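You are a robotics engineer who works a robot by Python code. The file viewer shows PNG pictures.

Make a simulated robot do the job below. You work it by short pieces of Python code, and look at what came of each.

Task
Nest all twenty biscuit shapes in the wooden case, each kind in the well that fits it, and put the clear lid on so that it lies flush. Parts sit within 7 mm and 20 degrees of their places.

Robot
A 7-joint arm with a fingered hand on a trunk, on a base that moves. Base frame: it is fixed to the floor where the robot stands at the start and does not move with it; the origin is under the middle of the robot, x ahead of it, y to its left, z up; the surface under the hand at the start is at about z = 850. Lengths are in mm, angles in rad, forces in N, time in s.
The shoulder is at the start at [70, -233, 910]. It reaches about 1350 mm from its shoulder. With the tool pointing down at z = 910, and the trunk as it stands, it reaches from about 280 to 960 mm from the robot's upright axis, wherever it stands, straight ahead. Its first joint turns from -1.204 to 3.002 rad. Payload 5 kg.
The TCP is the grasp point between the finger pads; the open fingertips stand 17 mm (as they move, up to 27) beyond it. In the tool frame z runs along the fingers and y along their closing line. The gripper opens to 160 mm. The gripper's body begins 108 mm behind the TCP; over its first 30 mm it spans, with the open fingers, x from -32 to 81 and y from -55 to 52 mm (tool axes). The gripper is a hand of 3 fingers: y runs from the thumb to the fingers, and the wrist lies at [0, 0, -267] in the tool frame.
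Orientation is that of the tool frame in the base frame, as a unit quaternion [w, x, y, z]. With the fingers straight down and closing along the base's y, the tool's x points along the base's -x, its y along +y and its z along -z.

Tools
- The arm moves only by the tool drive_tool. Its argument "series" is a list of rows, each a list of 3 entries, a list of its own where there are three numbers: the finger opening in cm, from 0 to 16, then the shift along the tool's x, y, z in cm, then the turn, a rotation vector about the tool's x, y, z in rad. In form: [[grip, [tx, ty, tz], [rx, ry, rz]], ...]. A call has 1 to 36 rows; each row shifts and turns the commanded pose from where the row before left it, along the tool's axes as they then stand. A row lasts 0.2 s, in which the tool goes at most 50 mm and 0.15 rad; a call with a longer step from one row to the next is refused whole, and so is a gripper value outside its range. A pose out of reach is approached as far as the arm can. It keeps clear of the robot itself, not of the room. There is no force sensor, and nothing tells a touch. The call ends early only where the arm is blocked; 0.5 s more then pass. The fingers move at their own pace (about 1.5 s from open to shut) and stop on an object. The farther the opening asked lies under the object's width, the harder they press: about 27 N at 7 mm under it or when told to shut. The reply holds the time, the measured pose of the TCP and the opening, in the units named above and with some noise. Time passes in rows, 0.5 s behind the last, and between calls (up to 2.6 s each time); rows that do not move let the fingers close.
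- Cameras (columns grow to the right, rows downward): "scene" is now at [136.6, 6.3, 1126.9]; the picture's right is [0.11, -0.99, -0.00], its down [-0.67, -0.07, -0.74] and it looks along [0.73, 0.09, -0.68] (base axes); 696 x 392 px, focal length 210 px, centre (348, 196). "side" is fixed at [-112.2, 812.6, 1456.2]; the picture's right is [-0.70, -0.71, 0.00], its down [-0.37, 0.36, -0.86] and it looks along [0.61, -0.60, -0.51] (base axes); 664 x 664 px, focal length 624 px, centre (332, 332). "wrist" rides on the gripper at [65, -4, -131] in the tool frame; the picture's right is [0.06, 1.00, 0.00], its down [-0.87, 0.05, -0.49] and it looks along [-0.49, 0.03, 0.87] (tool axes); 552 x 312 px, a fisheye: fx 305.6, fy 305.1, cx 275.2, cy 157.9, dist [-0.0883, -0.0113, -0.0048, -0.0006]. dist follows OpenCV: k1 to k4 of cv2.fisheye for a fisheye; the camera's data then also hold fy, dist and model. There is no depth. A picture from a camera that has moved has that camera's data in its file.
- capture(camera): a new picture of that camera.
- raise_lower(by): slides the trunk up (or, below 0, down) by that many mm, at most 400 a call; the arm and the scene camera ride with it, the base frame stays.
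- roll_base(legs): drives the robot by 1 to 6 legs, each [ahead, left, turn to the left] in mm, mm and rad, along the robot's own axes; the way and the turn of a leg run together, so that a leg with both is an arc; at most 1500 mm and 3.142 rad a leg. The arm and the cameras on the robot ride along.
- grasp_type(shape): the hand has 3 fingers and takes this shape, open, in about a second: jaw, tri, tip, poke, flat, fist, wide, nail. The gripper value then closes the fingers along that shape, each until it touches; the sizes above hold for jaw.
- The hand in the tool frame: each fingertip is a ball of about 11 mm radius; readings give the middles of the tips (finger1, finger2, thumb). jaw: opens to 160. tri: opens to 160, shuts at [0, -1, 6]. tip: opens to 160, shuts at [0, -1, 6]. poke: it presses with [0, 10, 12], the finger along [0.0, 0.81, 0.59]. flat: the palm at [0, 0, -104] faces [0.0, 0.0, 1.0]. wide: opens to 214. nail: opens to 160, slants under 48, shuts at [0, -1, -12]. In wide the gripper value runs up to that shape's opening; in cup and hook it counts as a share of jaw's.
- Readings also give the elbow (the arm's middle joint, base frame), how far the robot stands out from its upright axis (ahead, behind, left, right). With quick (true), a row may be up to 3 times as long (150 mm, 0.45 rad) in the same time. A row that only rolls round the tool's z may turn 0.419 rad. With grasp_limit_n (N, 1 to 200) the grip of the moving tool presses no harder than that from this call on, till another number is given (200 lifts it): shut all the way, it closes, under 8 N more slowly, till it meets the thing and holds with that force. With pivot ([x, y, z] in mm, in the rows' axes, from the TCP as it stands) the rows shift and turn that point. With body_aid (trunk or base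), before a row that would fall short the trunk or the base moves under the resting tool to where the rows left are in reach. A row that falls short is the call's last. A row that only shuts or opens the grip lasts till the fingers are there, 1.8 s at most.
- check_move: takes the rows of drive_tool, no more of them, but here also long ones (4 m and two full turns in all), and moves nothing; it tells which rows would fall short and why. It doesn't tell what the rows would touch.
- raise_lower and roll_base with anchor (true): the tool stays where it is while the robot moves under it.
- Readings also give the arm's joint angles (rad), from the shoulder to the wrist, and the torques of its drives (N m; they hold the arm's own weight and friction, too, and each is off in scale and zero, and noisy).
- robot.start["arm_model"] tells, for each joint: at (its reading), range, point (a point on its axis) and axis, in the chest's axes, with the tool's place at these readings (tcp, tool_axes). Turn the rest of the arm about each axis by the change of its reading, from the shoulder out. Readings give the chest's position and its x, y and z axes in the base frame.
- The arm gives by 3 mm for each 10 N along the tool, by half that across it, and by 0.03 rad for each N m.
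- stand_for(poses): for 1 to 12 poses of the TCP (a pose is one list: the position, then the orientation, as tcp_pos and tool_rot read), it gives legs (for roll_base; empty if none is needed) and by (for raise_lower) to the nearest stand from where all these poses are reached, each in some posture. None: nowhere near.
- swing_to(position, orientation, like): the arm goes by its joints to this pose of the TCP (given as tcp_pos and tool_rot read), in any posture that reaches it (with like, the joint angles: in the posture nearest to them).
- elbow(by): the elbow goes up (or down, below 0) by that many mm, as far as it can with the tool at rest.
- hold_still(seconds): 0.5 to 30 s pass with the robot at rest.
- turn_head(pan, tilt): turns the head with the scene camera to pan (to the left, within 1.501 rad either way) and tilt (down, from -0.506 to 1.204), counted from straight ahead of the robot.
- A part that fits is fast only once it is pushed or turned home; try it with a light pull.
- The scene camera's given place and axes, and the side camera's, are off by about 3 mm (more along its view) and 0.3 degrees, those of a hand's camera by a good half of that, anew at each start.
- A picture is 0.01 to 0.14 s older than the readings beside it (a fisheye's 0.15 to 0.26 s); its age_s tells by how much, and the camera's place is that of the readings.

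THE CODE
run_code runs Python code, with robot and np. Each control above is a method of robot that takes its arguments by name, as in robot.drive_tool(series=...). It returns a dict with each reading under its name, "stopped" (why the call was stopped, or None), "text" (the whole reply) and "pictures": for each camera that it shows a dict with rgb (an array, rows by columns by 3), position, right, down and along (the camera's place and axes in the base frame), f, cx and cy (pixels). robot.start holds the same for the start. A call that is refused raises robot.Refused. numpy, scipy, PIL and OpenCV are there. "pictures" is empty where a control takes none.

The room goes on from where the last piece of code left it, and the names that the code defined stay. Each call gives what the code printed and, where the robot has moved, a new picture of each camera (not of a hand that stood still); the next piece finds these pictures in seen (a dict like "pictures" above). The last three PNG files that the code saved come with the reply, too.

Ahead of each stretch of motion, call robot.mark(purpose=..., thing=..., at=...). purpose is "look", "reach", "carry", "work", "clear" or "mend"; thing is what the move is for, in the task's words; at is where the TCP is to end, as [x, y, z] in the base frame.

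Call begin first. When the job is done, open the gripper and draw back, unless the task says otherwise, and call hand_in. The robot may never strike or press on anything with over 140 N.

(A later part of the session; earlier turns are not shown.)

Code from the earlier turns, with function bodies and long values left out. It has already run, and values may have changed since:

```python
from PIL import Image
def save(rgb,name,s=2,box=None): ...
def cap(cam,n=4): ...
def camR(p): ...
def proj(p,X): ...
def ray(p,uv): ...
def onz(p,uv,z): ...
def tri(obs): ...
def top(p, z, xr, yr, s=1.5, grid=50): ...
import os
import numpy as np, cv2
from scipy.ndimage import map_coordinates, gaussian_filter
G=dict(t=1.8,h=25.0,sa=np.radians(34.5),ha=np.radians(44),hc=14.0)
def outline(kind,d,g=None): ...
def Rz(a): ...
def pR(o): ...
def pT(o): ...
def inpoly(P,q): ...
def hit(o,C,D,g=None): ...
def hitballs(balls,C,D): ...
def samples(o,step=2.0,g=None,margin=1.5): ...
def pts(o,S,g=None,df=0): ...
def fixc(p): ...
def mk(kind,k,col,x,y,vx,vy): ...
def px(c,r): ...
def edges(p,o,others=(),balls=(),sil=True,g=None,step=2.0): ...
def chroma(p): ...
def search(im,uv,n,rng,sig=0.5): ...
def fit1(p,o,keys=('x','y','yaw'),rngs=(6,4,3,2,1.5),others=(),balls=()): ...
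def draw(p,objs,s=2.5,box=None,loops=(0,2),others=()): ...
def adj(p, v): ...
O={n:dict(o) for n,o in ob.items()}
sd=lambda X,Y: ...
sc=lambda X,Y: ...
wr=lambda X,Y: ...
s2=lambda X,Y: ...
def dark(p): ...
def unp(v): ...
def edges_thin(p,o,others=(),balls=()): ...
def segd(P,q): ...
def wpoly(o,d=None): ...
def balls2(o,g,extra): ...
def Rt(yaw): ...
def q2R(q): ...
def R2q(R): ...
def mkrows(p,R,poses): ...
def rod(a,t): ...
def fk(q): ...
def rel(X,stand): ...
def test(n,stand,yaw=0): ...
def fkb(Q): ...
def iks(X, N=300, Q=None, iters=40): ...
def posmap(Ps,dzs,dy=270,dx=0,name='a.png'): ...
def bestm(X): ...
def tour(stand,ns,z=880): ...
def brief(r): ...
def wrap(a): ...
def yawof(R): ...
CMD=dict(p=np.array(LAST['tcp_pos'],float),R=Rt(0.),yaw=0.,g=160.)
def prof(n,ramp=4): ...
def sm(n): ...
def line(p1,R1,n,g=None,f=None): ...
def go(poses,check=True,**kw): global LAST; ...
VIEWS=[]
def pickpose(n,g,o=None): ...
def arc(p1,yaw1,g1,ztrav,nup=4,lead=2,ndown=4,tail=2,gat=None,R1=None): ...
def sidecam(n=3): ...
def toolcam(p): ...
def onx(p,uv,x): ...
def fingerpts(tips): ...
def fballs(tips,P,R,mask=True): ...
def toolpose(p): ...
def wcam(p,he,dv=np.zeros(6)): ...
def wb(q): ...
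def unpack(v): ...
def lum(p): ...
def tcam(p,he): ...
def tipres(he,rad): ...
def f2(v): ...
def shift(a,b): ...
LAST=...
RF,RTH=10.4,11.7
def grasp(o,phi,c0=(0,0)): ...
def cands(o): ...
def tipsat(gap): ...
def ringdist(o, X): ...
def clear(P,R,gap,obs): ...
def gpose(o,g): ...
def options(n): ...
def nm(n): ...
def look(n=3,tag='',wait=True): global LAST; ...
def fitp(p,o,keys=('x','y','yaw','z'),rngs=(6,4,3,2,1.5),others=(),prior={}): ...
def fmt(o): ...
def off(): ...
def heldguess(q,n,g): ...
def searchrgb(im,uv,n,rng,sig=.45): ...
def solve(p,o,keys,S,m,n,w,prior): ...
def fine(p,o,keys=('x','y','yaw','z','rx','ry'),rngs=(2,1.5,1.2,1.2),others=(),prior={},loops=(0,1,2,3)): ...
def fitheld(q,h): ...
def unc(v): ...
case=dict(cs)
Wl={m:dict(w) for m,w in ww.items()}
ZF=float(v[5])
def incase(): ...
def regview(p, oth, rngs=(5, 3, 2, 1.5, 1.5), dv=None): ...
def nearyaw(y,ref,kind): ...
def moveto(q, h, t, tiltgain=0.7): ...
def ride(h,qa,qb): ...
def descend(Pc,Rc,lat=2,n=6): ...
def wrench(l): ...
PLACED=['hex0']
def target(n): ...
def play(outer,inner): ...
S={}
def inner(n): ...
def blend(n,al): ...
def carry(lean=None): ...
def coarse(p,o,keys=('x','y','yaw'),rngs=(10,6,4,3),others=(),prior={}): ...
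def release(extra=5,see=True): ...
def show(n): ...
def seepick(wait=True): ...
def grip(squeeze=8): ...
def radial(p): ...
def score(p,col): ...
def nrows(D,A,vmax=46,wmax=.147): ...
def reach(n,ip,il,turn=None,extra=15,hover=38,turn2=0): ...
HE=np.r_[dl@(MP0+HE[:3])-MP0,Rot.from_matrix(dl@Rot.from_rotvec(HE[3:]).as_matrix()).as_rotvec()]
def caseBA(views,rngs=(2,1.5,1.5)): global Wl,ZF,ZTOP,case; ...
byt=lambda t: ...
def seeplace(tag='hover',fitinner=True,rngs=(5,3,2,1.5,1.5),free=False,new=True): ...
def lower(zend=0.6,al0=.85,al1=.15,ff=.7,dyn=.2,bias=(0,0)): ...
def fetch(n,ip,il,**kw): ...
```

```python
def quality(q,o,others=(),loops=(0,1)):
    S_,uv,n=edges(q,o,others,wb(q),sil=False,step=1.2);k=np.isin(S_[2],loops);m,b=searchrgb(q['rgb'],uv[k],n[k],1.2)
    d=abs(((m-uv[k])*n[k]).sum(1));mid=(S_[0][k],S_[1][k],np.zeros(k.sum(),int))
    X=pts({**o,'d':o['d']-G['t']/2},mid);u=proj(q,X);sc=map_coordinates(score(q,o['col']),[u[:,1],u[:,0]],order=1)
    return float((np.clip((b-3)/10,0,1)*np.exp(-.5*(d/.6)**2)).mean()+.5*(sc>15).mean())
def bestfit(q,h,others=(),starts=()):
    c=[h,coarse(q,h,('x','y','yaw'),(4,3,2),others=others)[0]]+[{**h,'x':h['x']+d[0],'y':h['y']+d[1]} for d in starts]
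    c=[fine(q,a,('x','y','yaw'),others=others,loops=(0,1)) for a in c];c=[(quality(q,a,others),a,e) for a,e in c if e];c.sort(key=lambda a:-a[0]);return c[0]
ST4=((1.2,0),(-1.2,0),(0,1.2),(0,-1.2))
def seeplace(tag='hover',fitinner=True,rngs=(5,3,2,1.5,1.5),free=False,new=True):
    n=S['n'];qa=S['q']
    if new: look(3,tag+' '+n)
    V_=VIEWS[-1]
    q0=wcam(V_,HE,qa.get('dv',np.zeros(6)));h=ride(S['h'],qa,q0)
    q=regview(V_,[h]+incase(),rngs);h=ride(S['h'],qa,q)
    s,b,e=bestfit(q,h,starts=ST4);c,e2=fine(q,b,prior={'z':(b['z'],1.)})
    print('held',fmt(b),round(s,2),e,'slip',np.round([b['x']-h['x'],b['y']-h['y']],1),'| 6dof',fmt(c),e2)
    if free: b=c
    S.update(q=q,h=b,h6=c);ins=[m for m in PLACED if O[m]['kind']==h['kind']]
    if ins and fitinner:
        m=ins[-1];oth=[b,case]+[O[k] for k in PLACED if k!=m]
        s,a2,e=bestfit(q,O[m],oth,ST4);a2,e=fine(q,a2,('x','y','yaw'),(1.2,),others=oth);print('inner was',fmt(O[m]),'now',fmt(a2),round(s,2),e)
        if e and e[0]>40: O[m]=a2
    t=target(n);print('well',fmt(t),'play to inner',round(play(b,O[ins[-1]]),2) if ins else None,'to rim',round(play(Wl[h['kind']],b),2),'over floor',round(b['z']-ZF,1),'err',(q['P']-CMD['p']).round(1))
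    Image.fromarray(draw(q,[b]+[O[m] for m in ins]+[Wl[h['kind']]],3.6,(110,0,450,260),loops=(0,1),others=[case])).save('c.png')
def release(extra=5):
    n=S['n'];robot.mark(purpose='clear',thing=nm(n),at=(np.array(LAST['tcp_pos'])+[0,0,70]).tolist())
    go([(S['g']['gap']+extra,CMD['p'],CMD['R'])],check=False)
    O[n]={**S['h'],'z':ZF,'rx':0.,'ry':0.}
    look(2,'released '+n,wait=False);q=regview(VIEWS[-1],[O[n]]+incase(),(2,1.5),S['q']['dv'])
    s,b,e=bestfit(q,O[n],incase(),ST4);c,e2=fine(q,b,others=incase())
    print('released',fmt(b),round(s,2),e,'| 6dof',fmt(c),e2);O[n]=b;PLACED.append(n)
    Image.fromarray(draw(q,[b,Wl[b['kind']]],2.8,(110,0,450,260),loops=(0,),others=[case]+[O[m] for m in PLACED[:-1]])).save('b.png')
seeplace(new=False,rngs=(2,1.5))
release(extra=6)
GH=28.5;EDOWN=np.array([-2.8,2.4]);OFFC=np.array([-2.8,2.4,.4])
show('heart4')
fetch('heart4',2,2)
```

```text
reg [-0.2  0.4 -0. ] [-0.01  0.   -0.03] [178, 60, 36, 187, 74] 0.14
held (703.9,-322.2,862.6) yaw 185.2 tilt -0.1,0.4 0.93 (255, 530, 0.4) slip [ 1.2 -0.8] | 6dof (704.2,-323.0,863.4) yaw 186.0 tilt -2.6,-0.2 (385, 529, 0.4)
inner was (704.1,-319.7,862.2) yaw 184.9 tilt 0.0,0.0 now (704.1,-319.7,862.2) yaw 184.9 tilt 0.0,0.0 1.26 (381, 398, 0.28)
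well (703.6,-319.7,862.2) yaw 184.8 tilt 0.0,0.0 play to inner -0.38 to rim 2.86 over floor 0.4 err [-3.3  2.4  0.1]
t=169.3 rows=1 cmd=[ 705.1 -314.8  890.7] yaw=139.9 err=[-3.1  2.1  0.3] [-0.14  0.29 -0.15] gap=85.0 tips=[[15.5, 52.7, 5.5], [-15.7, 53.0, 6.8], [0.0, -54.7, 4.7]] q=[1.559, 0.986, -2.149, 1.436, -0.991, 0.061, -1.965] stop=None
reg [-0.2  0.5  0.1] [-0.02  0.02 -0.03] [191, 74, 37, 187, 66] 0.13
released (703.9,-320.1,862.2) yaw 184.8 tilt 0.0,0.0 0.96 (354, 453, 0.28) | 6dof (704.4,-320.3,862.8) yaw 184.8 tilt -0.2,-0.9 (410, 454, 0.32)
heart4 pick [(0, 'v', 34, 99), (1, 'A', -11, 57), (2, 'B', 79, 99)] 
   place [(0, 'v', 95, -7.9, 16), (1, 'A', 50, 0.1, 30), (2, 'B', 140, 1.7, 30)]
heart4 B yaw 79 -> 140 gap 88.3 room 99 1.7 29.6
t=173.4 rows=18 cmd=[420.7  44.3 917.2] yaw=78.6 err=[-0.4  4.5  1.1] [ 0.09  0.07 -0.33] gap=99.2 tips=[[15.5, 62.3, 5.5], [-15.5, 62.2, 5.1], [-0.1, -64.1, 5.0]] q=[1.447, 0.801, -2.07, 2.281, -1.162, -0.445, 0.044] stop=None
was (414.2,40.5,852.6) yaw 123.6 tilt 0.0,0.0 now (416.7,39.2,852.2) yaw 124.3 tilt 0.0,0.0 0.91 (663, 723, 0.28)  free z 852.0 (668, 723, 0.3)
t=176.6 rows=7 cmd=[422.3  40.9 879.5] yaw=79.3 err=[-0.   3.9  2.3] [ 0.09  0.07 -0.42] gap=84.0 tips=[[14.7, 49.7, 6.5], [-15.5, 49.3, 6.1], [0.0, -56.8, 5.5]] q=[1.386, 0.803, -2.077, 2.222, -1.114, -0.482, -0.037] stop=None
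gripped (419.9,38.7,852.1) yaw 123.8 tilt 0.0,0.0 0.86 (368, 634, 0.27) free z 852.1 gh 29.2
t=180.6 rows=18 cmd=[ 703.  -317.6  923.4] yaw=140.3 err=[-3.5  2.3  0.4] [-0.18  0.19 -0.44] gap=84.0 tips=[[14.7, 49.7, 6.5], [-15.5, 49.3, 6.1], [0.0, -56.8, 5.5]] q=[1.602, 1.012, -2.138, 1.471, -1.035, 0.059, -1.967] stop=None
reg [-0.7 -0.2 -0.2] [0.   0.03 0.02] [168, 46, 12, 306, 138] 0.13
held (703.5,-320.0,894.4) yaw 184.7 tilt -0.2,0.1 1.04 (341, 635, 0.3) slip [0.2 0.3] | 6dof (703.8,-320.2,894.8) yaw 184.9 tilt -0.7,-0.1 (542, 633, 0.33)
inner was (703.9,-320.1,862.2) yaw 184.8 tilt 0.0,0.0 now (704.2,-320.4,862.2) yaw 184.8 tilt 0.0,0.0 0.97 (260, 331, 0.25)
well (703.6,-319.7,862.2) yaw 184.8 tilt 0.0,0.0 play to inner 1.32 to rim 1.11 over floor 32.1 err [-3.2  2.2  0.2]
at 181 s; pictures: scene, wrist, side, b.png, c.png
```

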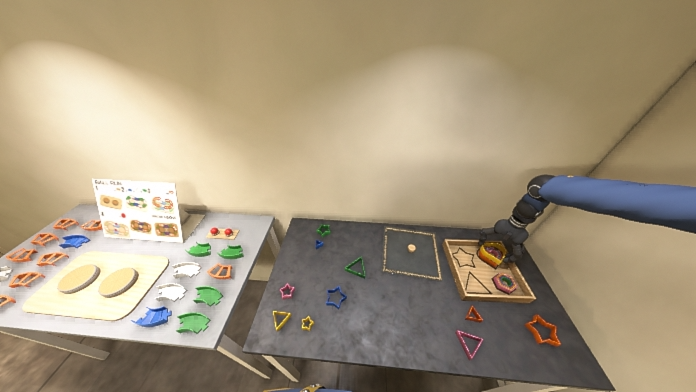

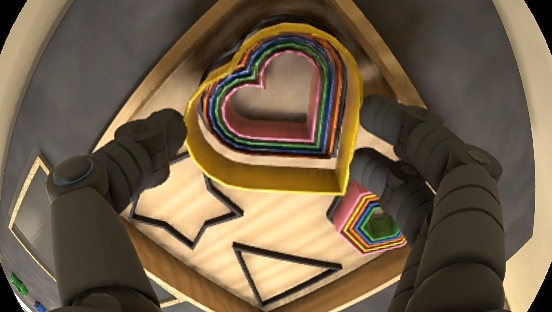

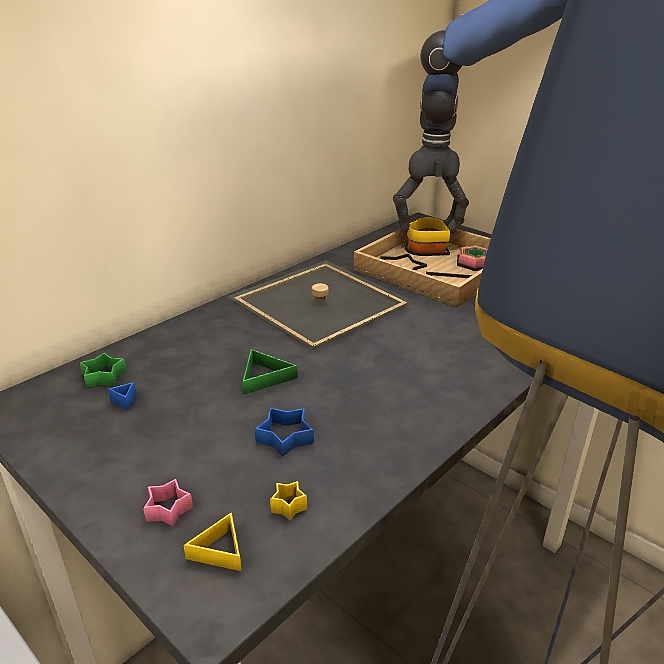

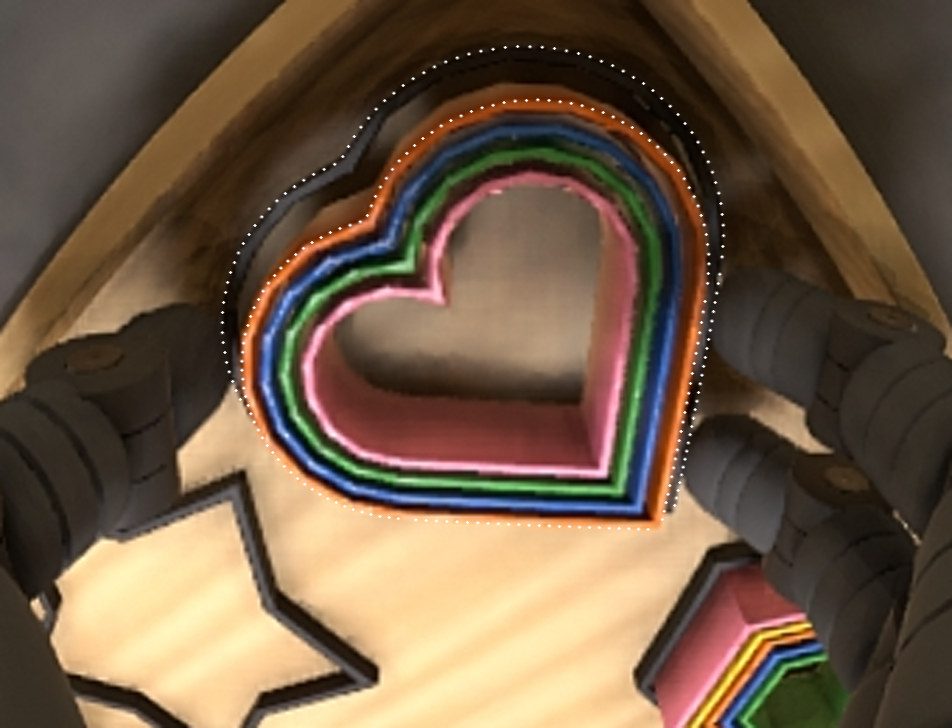

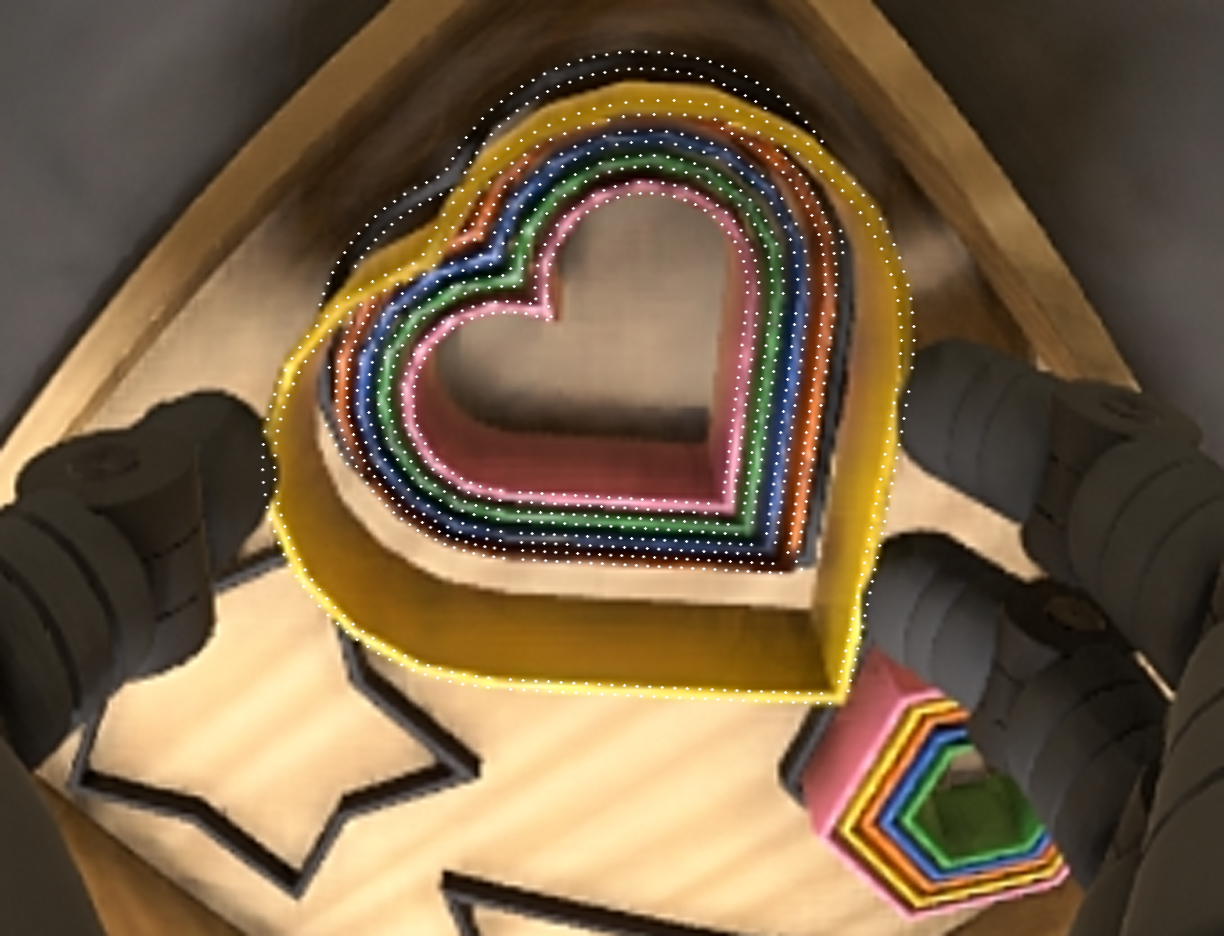

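```python
def cleart(P,R,tips,obs):
    B=fballs(tips,np.array(P),R,mask=False);X=np.array([b for b,r in B]);rr=np.array([r for b,r in B])
    return round(float(min([(ringdist(o,X)-rr).min() for o in obs])),1)
def offcentre():
    t=np.array(LAST['fingertips']);return ((t[0,1]+t[1,1])/2-RF+t[2,1]+RTH)/2
tf=target('heart4');tf['z']=ZF+1;_,_,P2,R2=moveto(S['q'],S['h'],tf,0.);oc=offcentre()
print(oc,cleart(P2,R2,LAST['fingertips'],[case]),[cleart(P2+R2[:,1]*s,R2,tipsat(S['g']['gap']+e),[case]) for s,e in((0,2),(0,5),(oc,5),(oc,6))])
lower(ff=.5,zend=1.0,al1=0.,al0=.7)
print(LAST['joint torques'])
```

```text
-2.9999999999999982 3.2 [1.0, 0.3, 2.3, 2.1]
entry corr [ 0.3 -0.3] final [ -0.1   0.2 -31.1] [0.  0.  0.1] finger room 0.1
t=183.5 rows=11 cmd=[ 702.9 -317.4  892.3] yaw=140.4 err=[-2.2  4.   0.1] [ 0.08  0.22 -0.03] gap=84.0 tips=[[14.7, 49.7, 6.5], [-15.5, 49.3, 6.1], [0.0, -56.8, 5.5]] q=[1.555, 0.993, -2.138, 1.438, -0.995, 0.058, -1.983] stop=None
reg [-0.3 -0.6  0. ] [0.06 0.1  0.05] [183, 84, 41, 199, 72] 0.19
held (703.8,-319.3,863.9) yaw 185.2 tilt 0.0,0.2 1.12 (382, 635, 0.3) slip [0.1 0. ] | 6dof (704.4,-319.7,864.7) yaw 185.3 tilt -0.7,-0.4 (583, 630, 0.33)
inner was (704.2,-320.4,862.2) yaw 184.8 tilt 0.0,0.0 now (704.3,-320.4,862.2) yaw 185.0 tilt 0.0,0.0 1.07 (399, 413, 0.26)
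well (703.6,-319.7,862.2) yaw 184.8 tilt 0.0,0.0 play to inner 1.06 to rim 0.94 over floor 1.7 err [-2.9  2.5  0.9]
down ok True lag [ 1.2  1.6 -0.4]
[41.94, 1.08, 17.1, -4.68, -0.39, 0.01, 0.15]
at 184 s; pictures: scene, wrist, side, c.png
```

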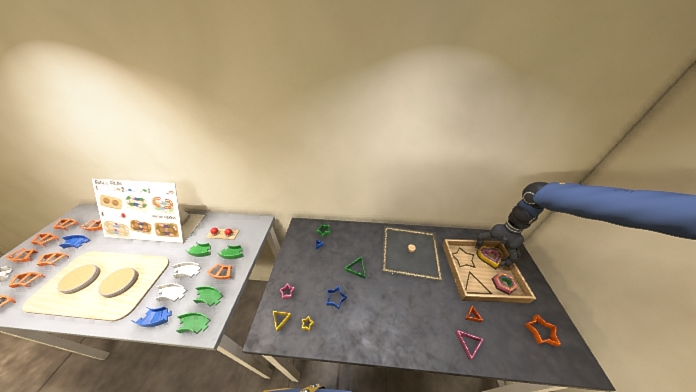

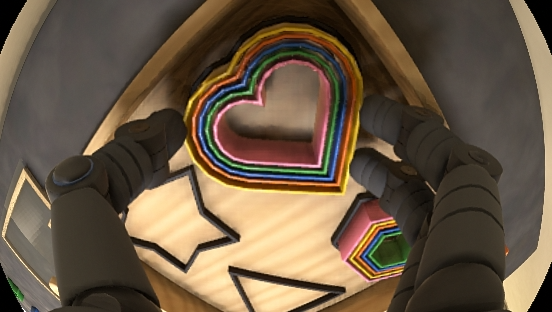

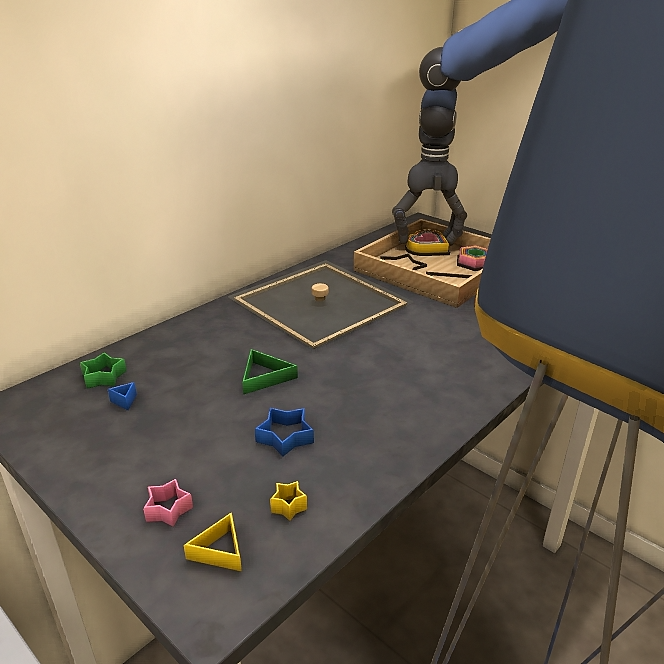

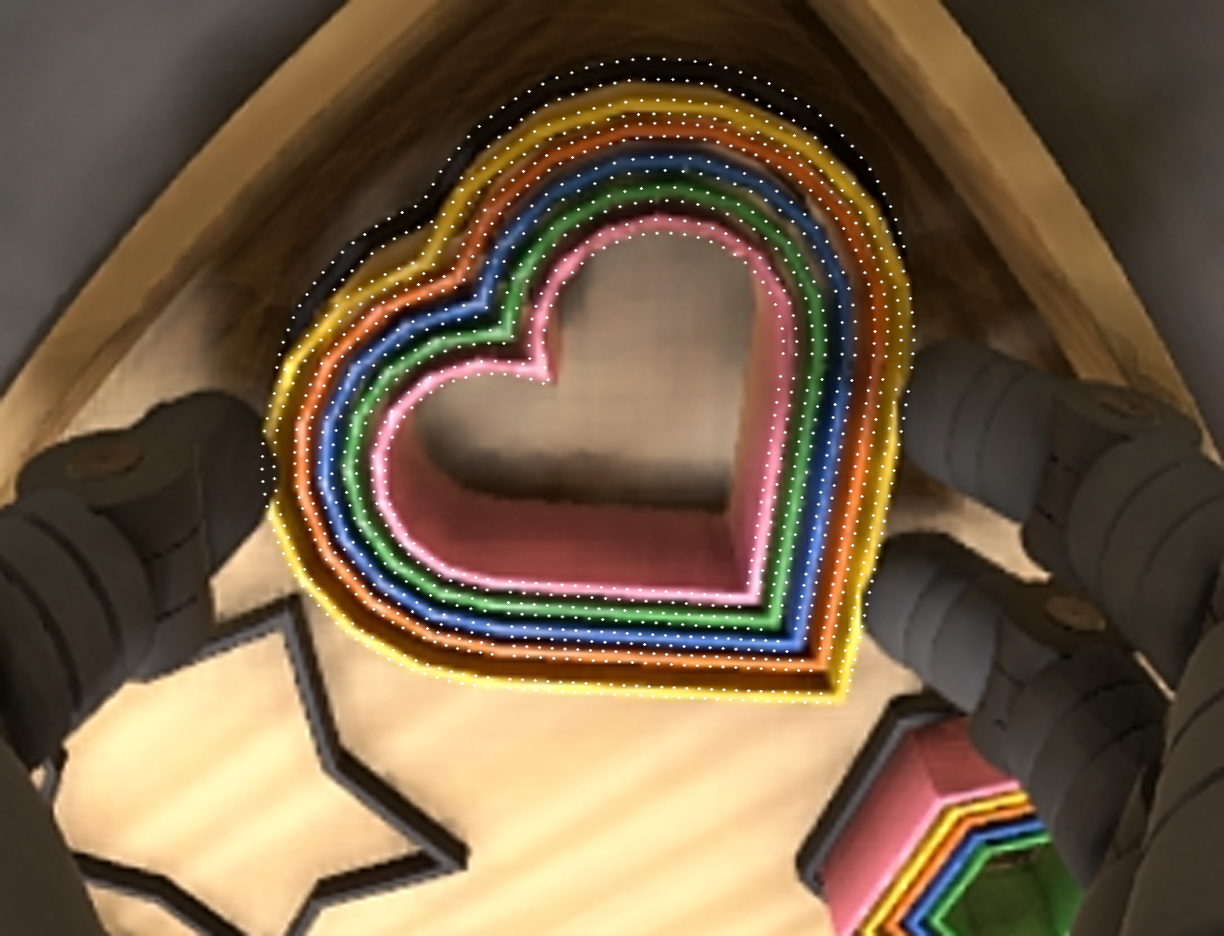

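```python
def release(extra=5):
    n=S['n'];robot.mark(purpose='clear',thing=nm(n),at=(np.array(LAST['tcp_pos'])+[0,0,70]).tolist())
    oc=offcentre();gp=S['g']['gap'];p,R=CMD['p'],CMD['R']
    if abs(oc)>1.3: go([(gp+1.5,p+R[:,1]*oc*.7,R),(gp+extra,p+R[:,1]*oc,R)],check=False)
    else: go([(gp+extra,p,R)],check=False)
    O[n]={**S['h'],'z':ZF,'rx':0.,'ry':0.}
    look(2,'released '+n,wait=False);q=regview(VIEWS[-1],[O[n]]+incase(),(2,1.5),S['q']['dv'])
    s,b,e=bestfit(q,O[n],incase(),ST4);c,e2=fine(q,b,others=incase())
    print('released',fmt(b),round(s,2),e,'| 6dof',fmt(c),e2);O[n]=b;PLACED.append(n)
    Image.fromarray(draw(q,[b,Wl[b['kind']]],2.8,(110,0,450,260),loops=(0,),others=[case]+[O[m] for m in PLACED[:-1]])).save('b.png')
release(extra=5.5)
GH=26.8;EDOWN=np.array([-2.3,2.4]);OFFC=np.array([-2.3,2.4,.6])
for m in range(5): show('star%d'%m)
reach('star0',3,3);assert S['ok']
grip();assert S['ok']
Image.fromarray(draw(S['q'],[S['h']],5,(170,40,400,220),loops=(0,1,2,3))).save('a.png')
```

```text
t=185.3 rows=2 cmd=[ 704.8 -315.1  892.3] yaw=140.4 err=[-2.9  2.2 -0.3] [ 0.08  0.22 -0.03] gap=91.7 tips=[[14.5, 55.9, 5.9], [-14.9, 55.9, 6.1], [0.0, -59.2, 5.3]] q=[1.553, 0.988, -2.136, 1.436, -0.995, 0.058, -1.979] stop=None
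reg [-0.3  0.4  0.6] [-0.1  -0.11 -0.09] [196, 65, 45, 195, 50] 0.15
released (704.0,-319.2,862.2) yaw 184.8 tilt 0.0,0.0 1.13 (458, 538, 0.31) | 6dof (704.6,-319.6,863.2) yaw 185.0 tilt -0.7,-0.6 (518, 540, 0.33)
star0 pick [(0, 'v', -92, 38), (1, 'v', -20, 18), (2, 'v', 52, 36), (3, 'v', 124, 37), (4, 'v', -164, 30)] 
   place [(0, 'v', -85, 11.4, 22), (1, 'v', -13, 4.4, 28), (2, 'v', 59, 13.4, 23), (3, 'v', 131, 19.9, 23), (4, 'v', -157, 9.8, 18)]
star1 pick [(0, 'v', -76, 24), (1, 'v', -4, 57), (2, 'v', 68, 17), (3, 'v', 140, 25), (4, 'v', -148, 46)] 
   place [(0, 'v', -85, 7.2, 21), (1, 'v', -13, 0.8, 27), (2, 'v', 59, 11.1, 21), (3, 'v', 131, 18.8, 21), (4, 'v', -157, 8.2, 14)]
star2 pick [(0, 'v', -126, 21), (1, 'v', -54, 35), (2, 'v', 18, 34), (3, 'v', 90, 9), (4, 'v', 162, 49)] 
   place [(0, 'v', -85, 3.3, 19), (1, 'v', -13, -3.4, 26), (2, 'v', 59, 8.7, 20), (3, 'v', 131, 17.5, 20), (4, 'v', -157, 6.5, 10)]
star3 pick [(0, 'v', -101, 51), (1, 'v', -29, 89), (2, 'v', 43, 45), (3, 'v', 115, 75), (4, 'v', -173, 72)] 
   place [(0, 'v', -85, -1.3, 17), (1, 'v', -13, -7.0, 24), (2, 'v', 59, 6.0, 19), (3, 'v', 131, 16.0, 19), (4, 'v', -157, 5.0, 8)]
star4 pick [(0, 'v', -162, 69), (1, 'v', -90, 18), (2, 'v', -18, 46), (3, 'v', 54, 47), (4, 'v', 126, 36)] 
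   place [(0, 'v', -85, -4.8, 14), (1, 'v', -13, -9.9, 22), (2, 'v', 59, 3.5, 18), (3, 'v', 131, 14.5, 18), (4, 'v', -157, 2.7, 4)]
star0 v yaw 124 -> 131 gap 24.7 room 37.4 19.9 22.9
t=191.7 rows=27 cmd=[331.8 446.4 915.5] yaw=123.6 err=[0.5 4.5 1.6] [-0.1   0.05 -0.07] gap=39.4 tips=[[14.3, 30.0, 5.9], [-15.4, 29.9, 6.2], [-0.2, -32.3, 5.6]] q=[1.459, -0.122, -2.058, 2.037, -1.192, -0.309, -0.03] stop=None
was (328.5,446.4,852.6) yaw -2.4 tilt 0.0,0.0 now (329.5,447.6,851.7) yaw -1.6 tilt 0.0,0.0 0.9 (236, 241, 0.2)  free z 851.3 (236, 241, 0.19)
t=194.9 rows=7 cmd=[330.7 444.8 876.6] yaw=124.4 err=[-0.4  3.8  1. ] [-0.15  0.21 -0.24] gap=23.7 tips=[[15.6, 22.0, 5.9], [-15.4, 22.2, 6.5], [0.2, -21.7, 3.9]] q=[1.407, -0.12, -2.103, 1.988, -1.161, -0.353, -0.087] stop=None
gripped (328.0,446.5,851.5) yaw -2.0 tilt 0.0,0.0 0.96 (90, 139, 0.15) free z 851.4 gh 26.4
at 195 s; pictures: scene, wrist, side, b.png, a.png
```

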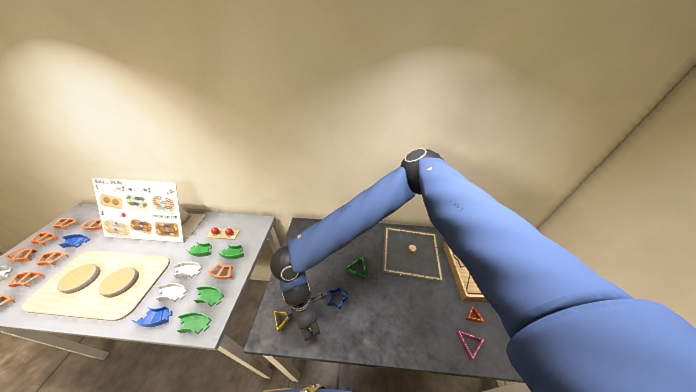

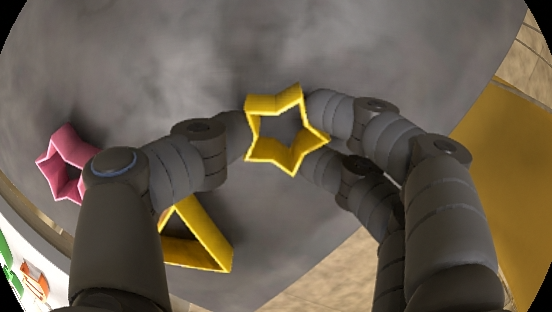

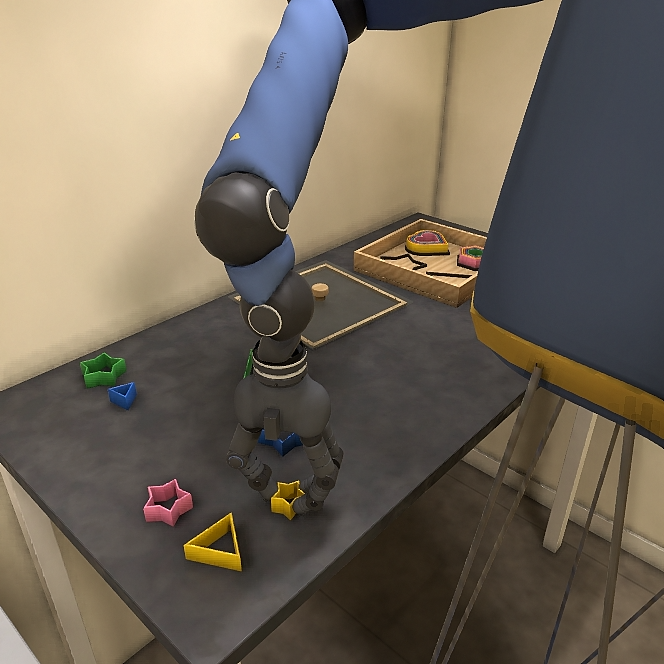

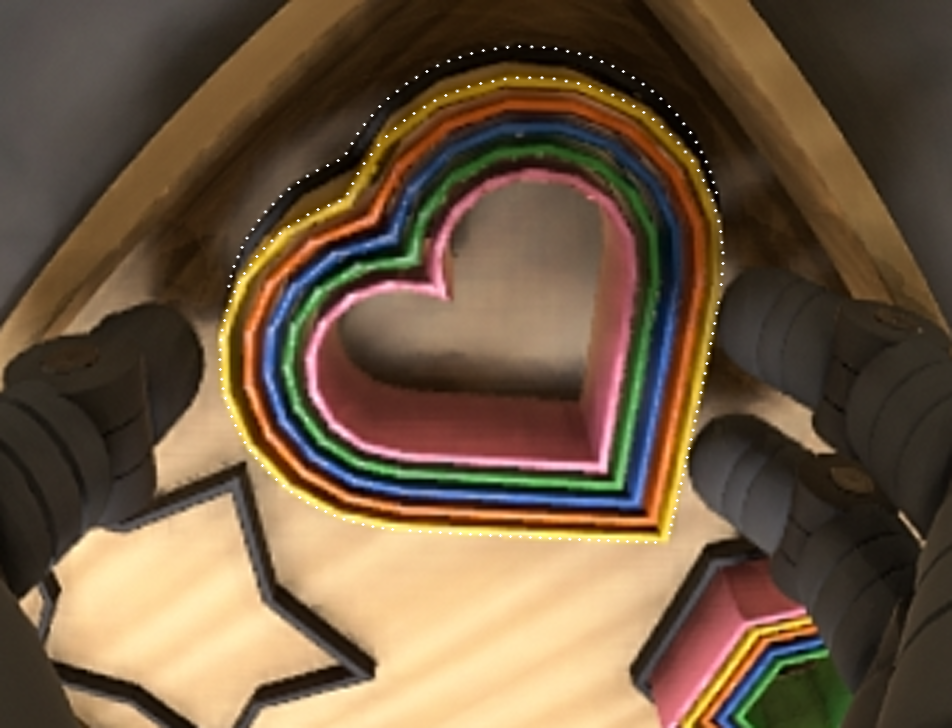

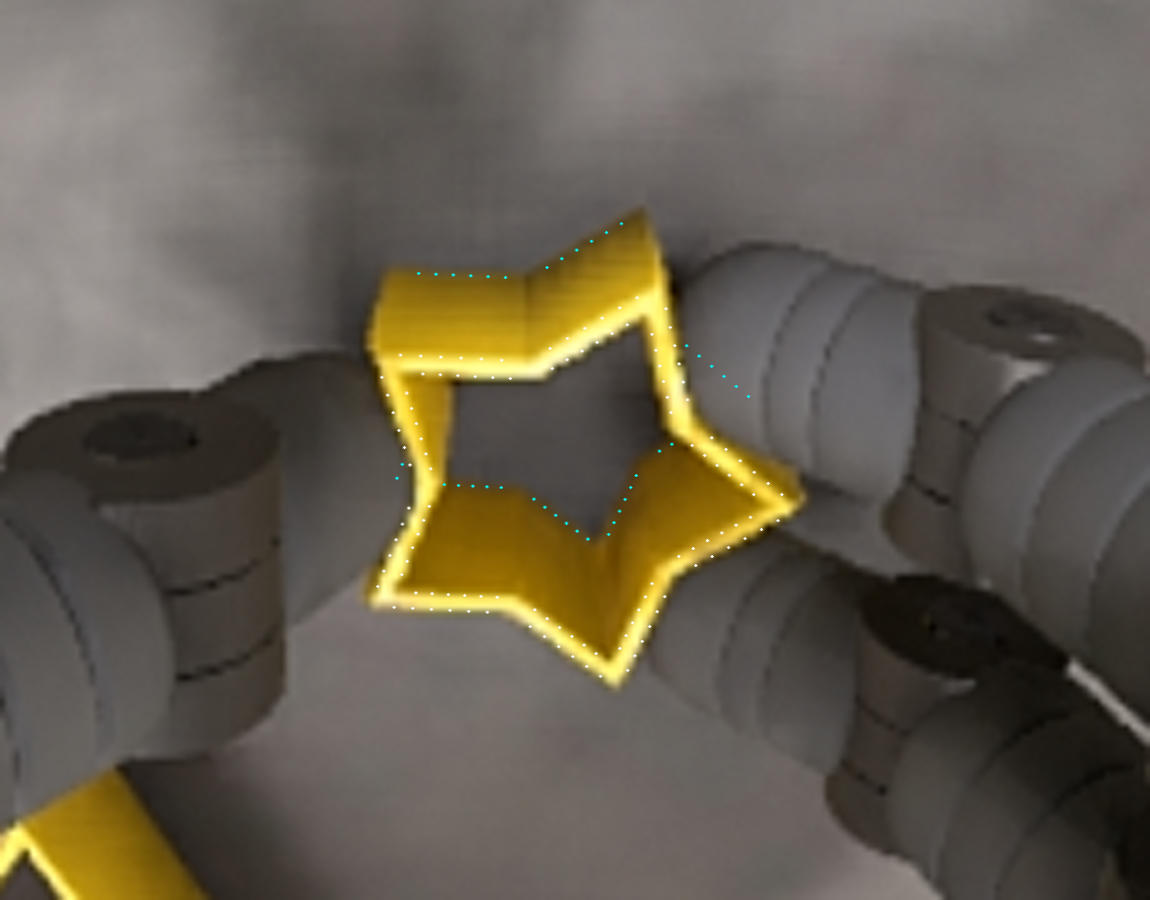

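```python
carry()
lower(ff=.3,zend=.7)
assert S['ok']
release(extra=11)
EDOWN=(S['q']['P']-CMD['p'])[:2].copy();print(EDOWN)
fetch('star1',3,3)
```

```text
t=201.0 rows=25 cmd=[ 687.5 -199.8  920.3] yaw=131.2 err=[-1.9  2.5  0.3] [ 0.31 -0.14 -0.48] gap=23.0 tips=[[15.6, 22.0, 5.9], [-15.4, 22.2, 6.5], [0.2, -21.7, 3.9]] q=[1.595, 0.944, -2.117, 1.639, -1.04, -0.026, -1.599] stop=None
reg [-0.3  0.6 -0.1] [-0.16  0.2   0.07] [105, 44, 71, 15, 221] 0.09
held (682.8,-199.2,893.7) yaw 5.1 tilt 0.2,-0.0 1.11 (87, 138, 0.25) slip [-0.1  0.2] | 6dof (683.8,-199.1,893.8) yaw 4.5 tilt 0.5,-2.2 (133, 138, 0.22)
well (682.8,-199.7,862.2) yaw 4.8 tilt 0.0,0.0 play to inner None to rim 16.84 over floor 31.5 err [-2.2  2.6 -0.2]
entry corr [-0.2 -0.6] final [ -0.2  -0.6 -30.8] [ 0.   0.  -0.3] finger room 19.5
t=203.2 rows=7 cmd=[ 687.3 -200.4  889.6] yaw=130.9 err=[-2.1  3.8  0.7] [ 0.21 -0.1  -0.19] gap=22.1 tips=[[15.3, 20.8, 5.4], [-14.8, 21.0, 5.9], [-0.4, -22.0, 5.5]] q=[1.55, 0.927, -2.119, 1.604, -1.004, -0.037, -1.613] stop=None
reg [ 0.3 -0.2 -0.2] [-0.06  0.24  0.06] [124, 45, 83, 20, 157] 0.16
held (683.8,-198.6,863.4) yaw 4.4 tilt 0.3,0.0 1.14 (84, 132, 0.26) slip [0.5 0.2] | 6dof (684.3,-198.8,863.4) yaw 4.5 tilt -0.3,-0.8 (129, 130, 0.23)
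well (682.8,-199.7,862.2) yaw 4.8 tilt 0.0,0.0 play to inner None to rim 15.85 over floor 1.1 err [-1.4  3.5  0.2]
down ok True lag [-0.1  1.5  0.4]
t=204.9 rows=1 cmd=[ 687.3 -200.4  889.6] yaw=130.9 err=[-2.1  3.8  0.7] [ 0.31 -0.14 -0.19] gap=35.2 tips=[[14.7, 28.7, 5.4], [-13.8, 27.5, 6.3], [0.2, -30.0, 4.5]] q=[1.55, 0.927, -2.119, 1.604, -1.004, -0.037, -1.613] stop=None
reg [ 0.2 -0.3 -0.2] [0.   0.21 0.04] [142, 42, 84, 48, 159] 0.15
released (684.0,-199.2,862.2) yaw 4.8 tilt 0.0,0.0 1.15 (158, 227, 0.37) | 6dof (683.9,-198.9,861.2) yaw 4.8 tilt -0.3,-0.7 (222, 227, 0.3)
[-1.44161334  3.50540956]
star1 v yaw 140 -> 131 gap 35.5 room 24.5 18.8 21.2
t=211.2 rows=26 cmd=[433.8 557.3 915.5] yaw=140.5 err=[2.3 3.9 1. ] [ 0.04  0.11 -0.11] gap=49.7 tips=[[15.4, 36.0, 6.5], [-14.8, 34.6, 5.9], [-0.5, -37.3, 5.5]] q=[1.459, -0.209, -1.984, 1.691, -1.196, -0.157, -0.557] stop=None
was (431.8,557.8,852.6) yaw 14.5 tilt 0.0,0.0 now (433.7,559.2,851.4) yaw 15.0 tilt 0.0,0.0 0.8 (357, 367, 0.22)  free z 850.9 (357, 368, 0.21)
t=214.4 rows=7 cmd=[431.6 556.2 877.4] yaw=141.0 err=[1.3 3.9 0.6] [ 0.04  0.11 -0.58] gap=32.7 tips=[[15.6, 27.3, 6.0], [-15.4, 26.6, 5.8], [0.9, -25.8, 4.5]] q=[1.412, -0.216, -2.025, 1.651, -1.164, -0.188, -0.588] stop=None
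gripped (433.2,557.5,852.2) yaw 16.9 tilt 0.0,0.0 0.82 (124, 232, 0.29) free z 852.8 gh 25.7
t=220.7 rows=26 cmd=[ 686.7 -199.6  919.7] yaw=128.9 err=[-1.1  1.5  1.2] [ 0.1  -0.05 -0.33] gap=32.3 tips=[[15.6, 27.3, 6.0], [-14.5, 26.0, 6.0], [0.9, -25.8, 4.5]] q=[1.592, 0.942, -2.128, 1.635, -1.03, -0.026, -1.559] stop=None
reg [-1.   0.5  0.1] [-0.06  0.25 -0.01] [95, 43, 77, 11, 219] 0.12
held (682.2,-200.4,894.2) yaw 2.7 tilt -0.0,0.1 1.19 (143, 239, 0.23) slip [-1.4 -0.3] | 6dof (683.1,-200.1,894.0) yaw 2.4 tilt 0.1,-2.0 (227, 233, 0.24)
inner was (684.0,-199.2,862.2) yaw 4.8 tilt 0.0,0.0 now (684.3,-199.4,862.2) yaw 4.9 tilt 0.0,0.0 0.87 (136, 147, 0.28)
well (682.8,-199.7,862.2) yaw 4.8 tilt 0.0,0.0 play to inner -0.46 to rim 11.52 over floor 32.0 err [-2.3  1.7  0.3]
at 221 s; pictures: scene, wrist, side, b.png, c.png
```

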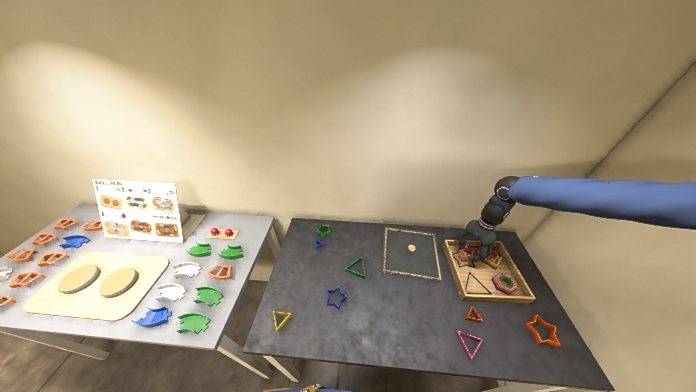

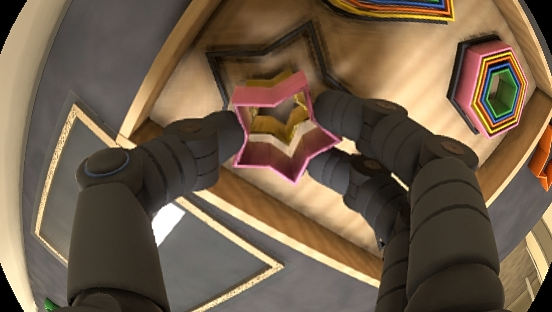

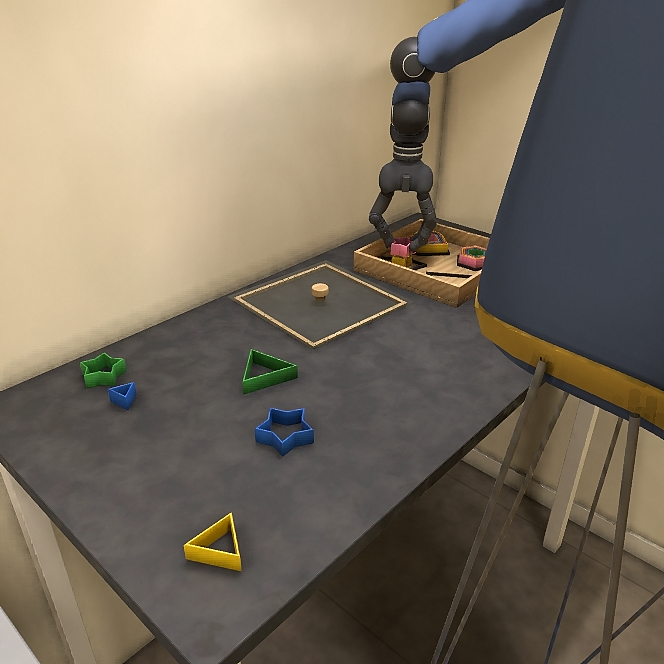

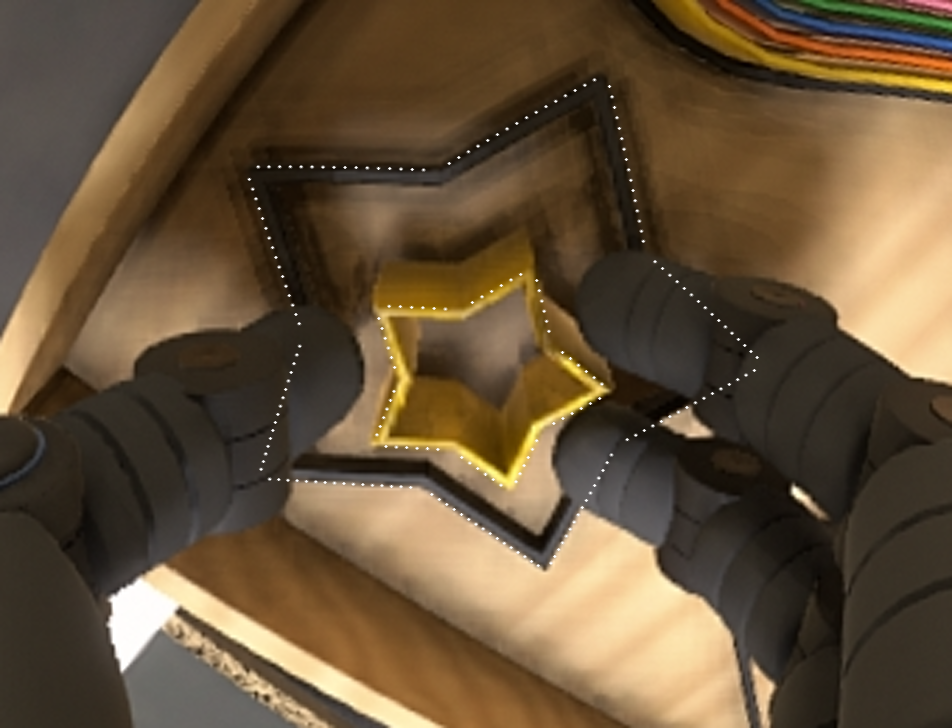

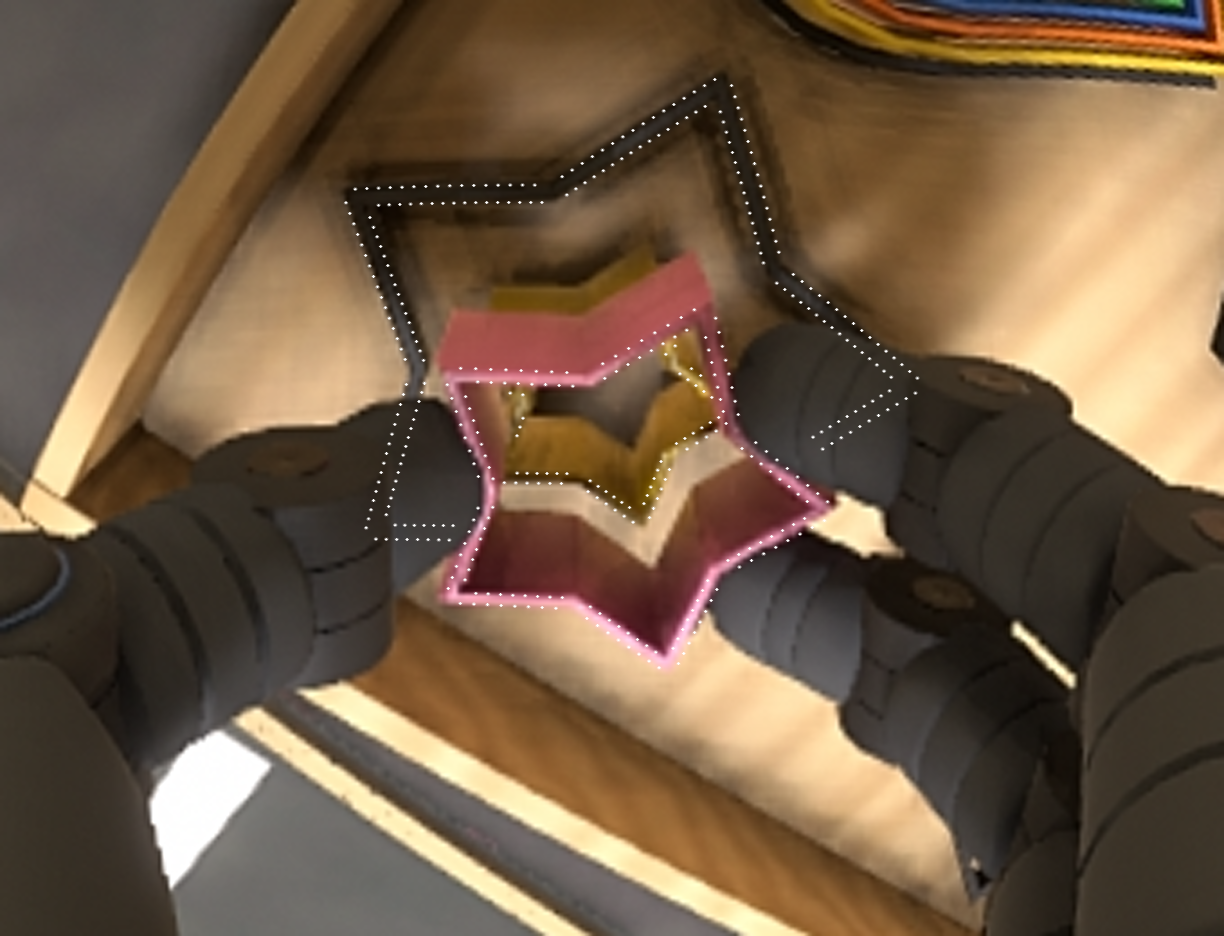

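```python
def nudge(dz=-2.5,al=.85):
    q,h,c=S['q'],S['h'],S['h6'];b=-.6*(np.array([c['x']-h['x'],c['y']-h['y']])-.5*q['R'][:2,0])
    t=blend(S['n'],al);t['x']+=b[0];t['y']+=b[1];t['z']=h['z']+dz
    P,R,_,_=moveto(q,h,t,0.);print('nudge',(P-CMD['p']).round(1));go(line(P,R,3),check=False);seeplace('hover2',rngs=(3,2,1.5))
EDOWN=np.array([-1.9,2.6])
nudge()
```

```text
nudge [ 1.4  0.6 -2.5]
t=222.0 rows=3 cmd=[ 688.1 -199.   917.2] yaw=131.1 err=[-1.4  1.8 -1.2] [-0.06  0.15 -0.3 ] gap=32.3 tips=[[15.6, 27.3, 6.0], [-14.5, 26.0, 6.0], [0.9, -25.8, 4.5]] q=[1.59, 0.934, -2.133, 1.627, -1.026, -0.023, -1.599] stop=None
reg [-0.3  0.  -0.4] [-0.03  0.27  0.05] [108, 42, 75, 35, 220] 0.12
held (683.7,-199.4,890.8) yaw 5.1 tilt -0.3,0.2 1.13 (138, 239, 0.26) slip [ 0. -0.] | 6dof (684.5,-199.1,890.5) yaw 4.8 tilt -0.0,-1.8 (230, 233, 0.23)
inner was (684.3,-199.4,862.2) yaw 4.9 tilt 0.0,0.0 now (684.5,-199.4,862.2) yaw 5.1 tilt 0.0,0.0 0.93 (137, 149, 0.32)
well (682.8,-199.7,862.2) yaw 4.8 tilt 0.0,0.0 play to inner 1.45 to rim 12.4 over floor 28.5 err [-2.3  2.2 -0.7]
at 223 s; pictures: scene, wrist, side, c.png
```

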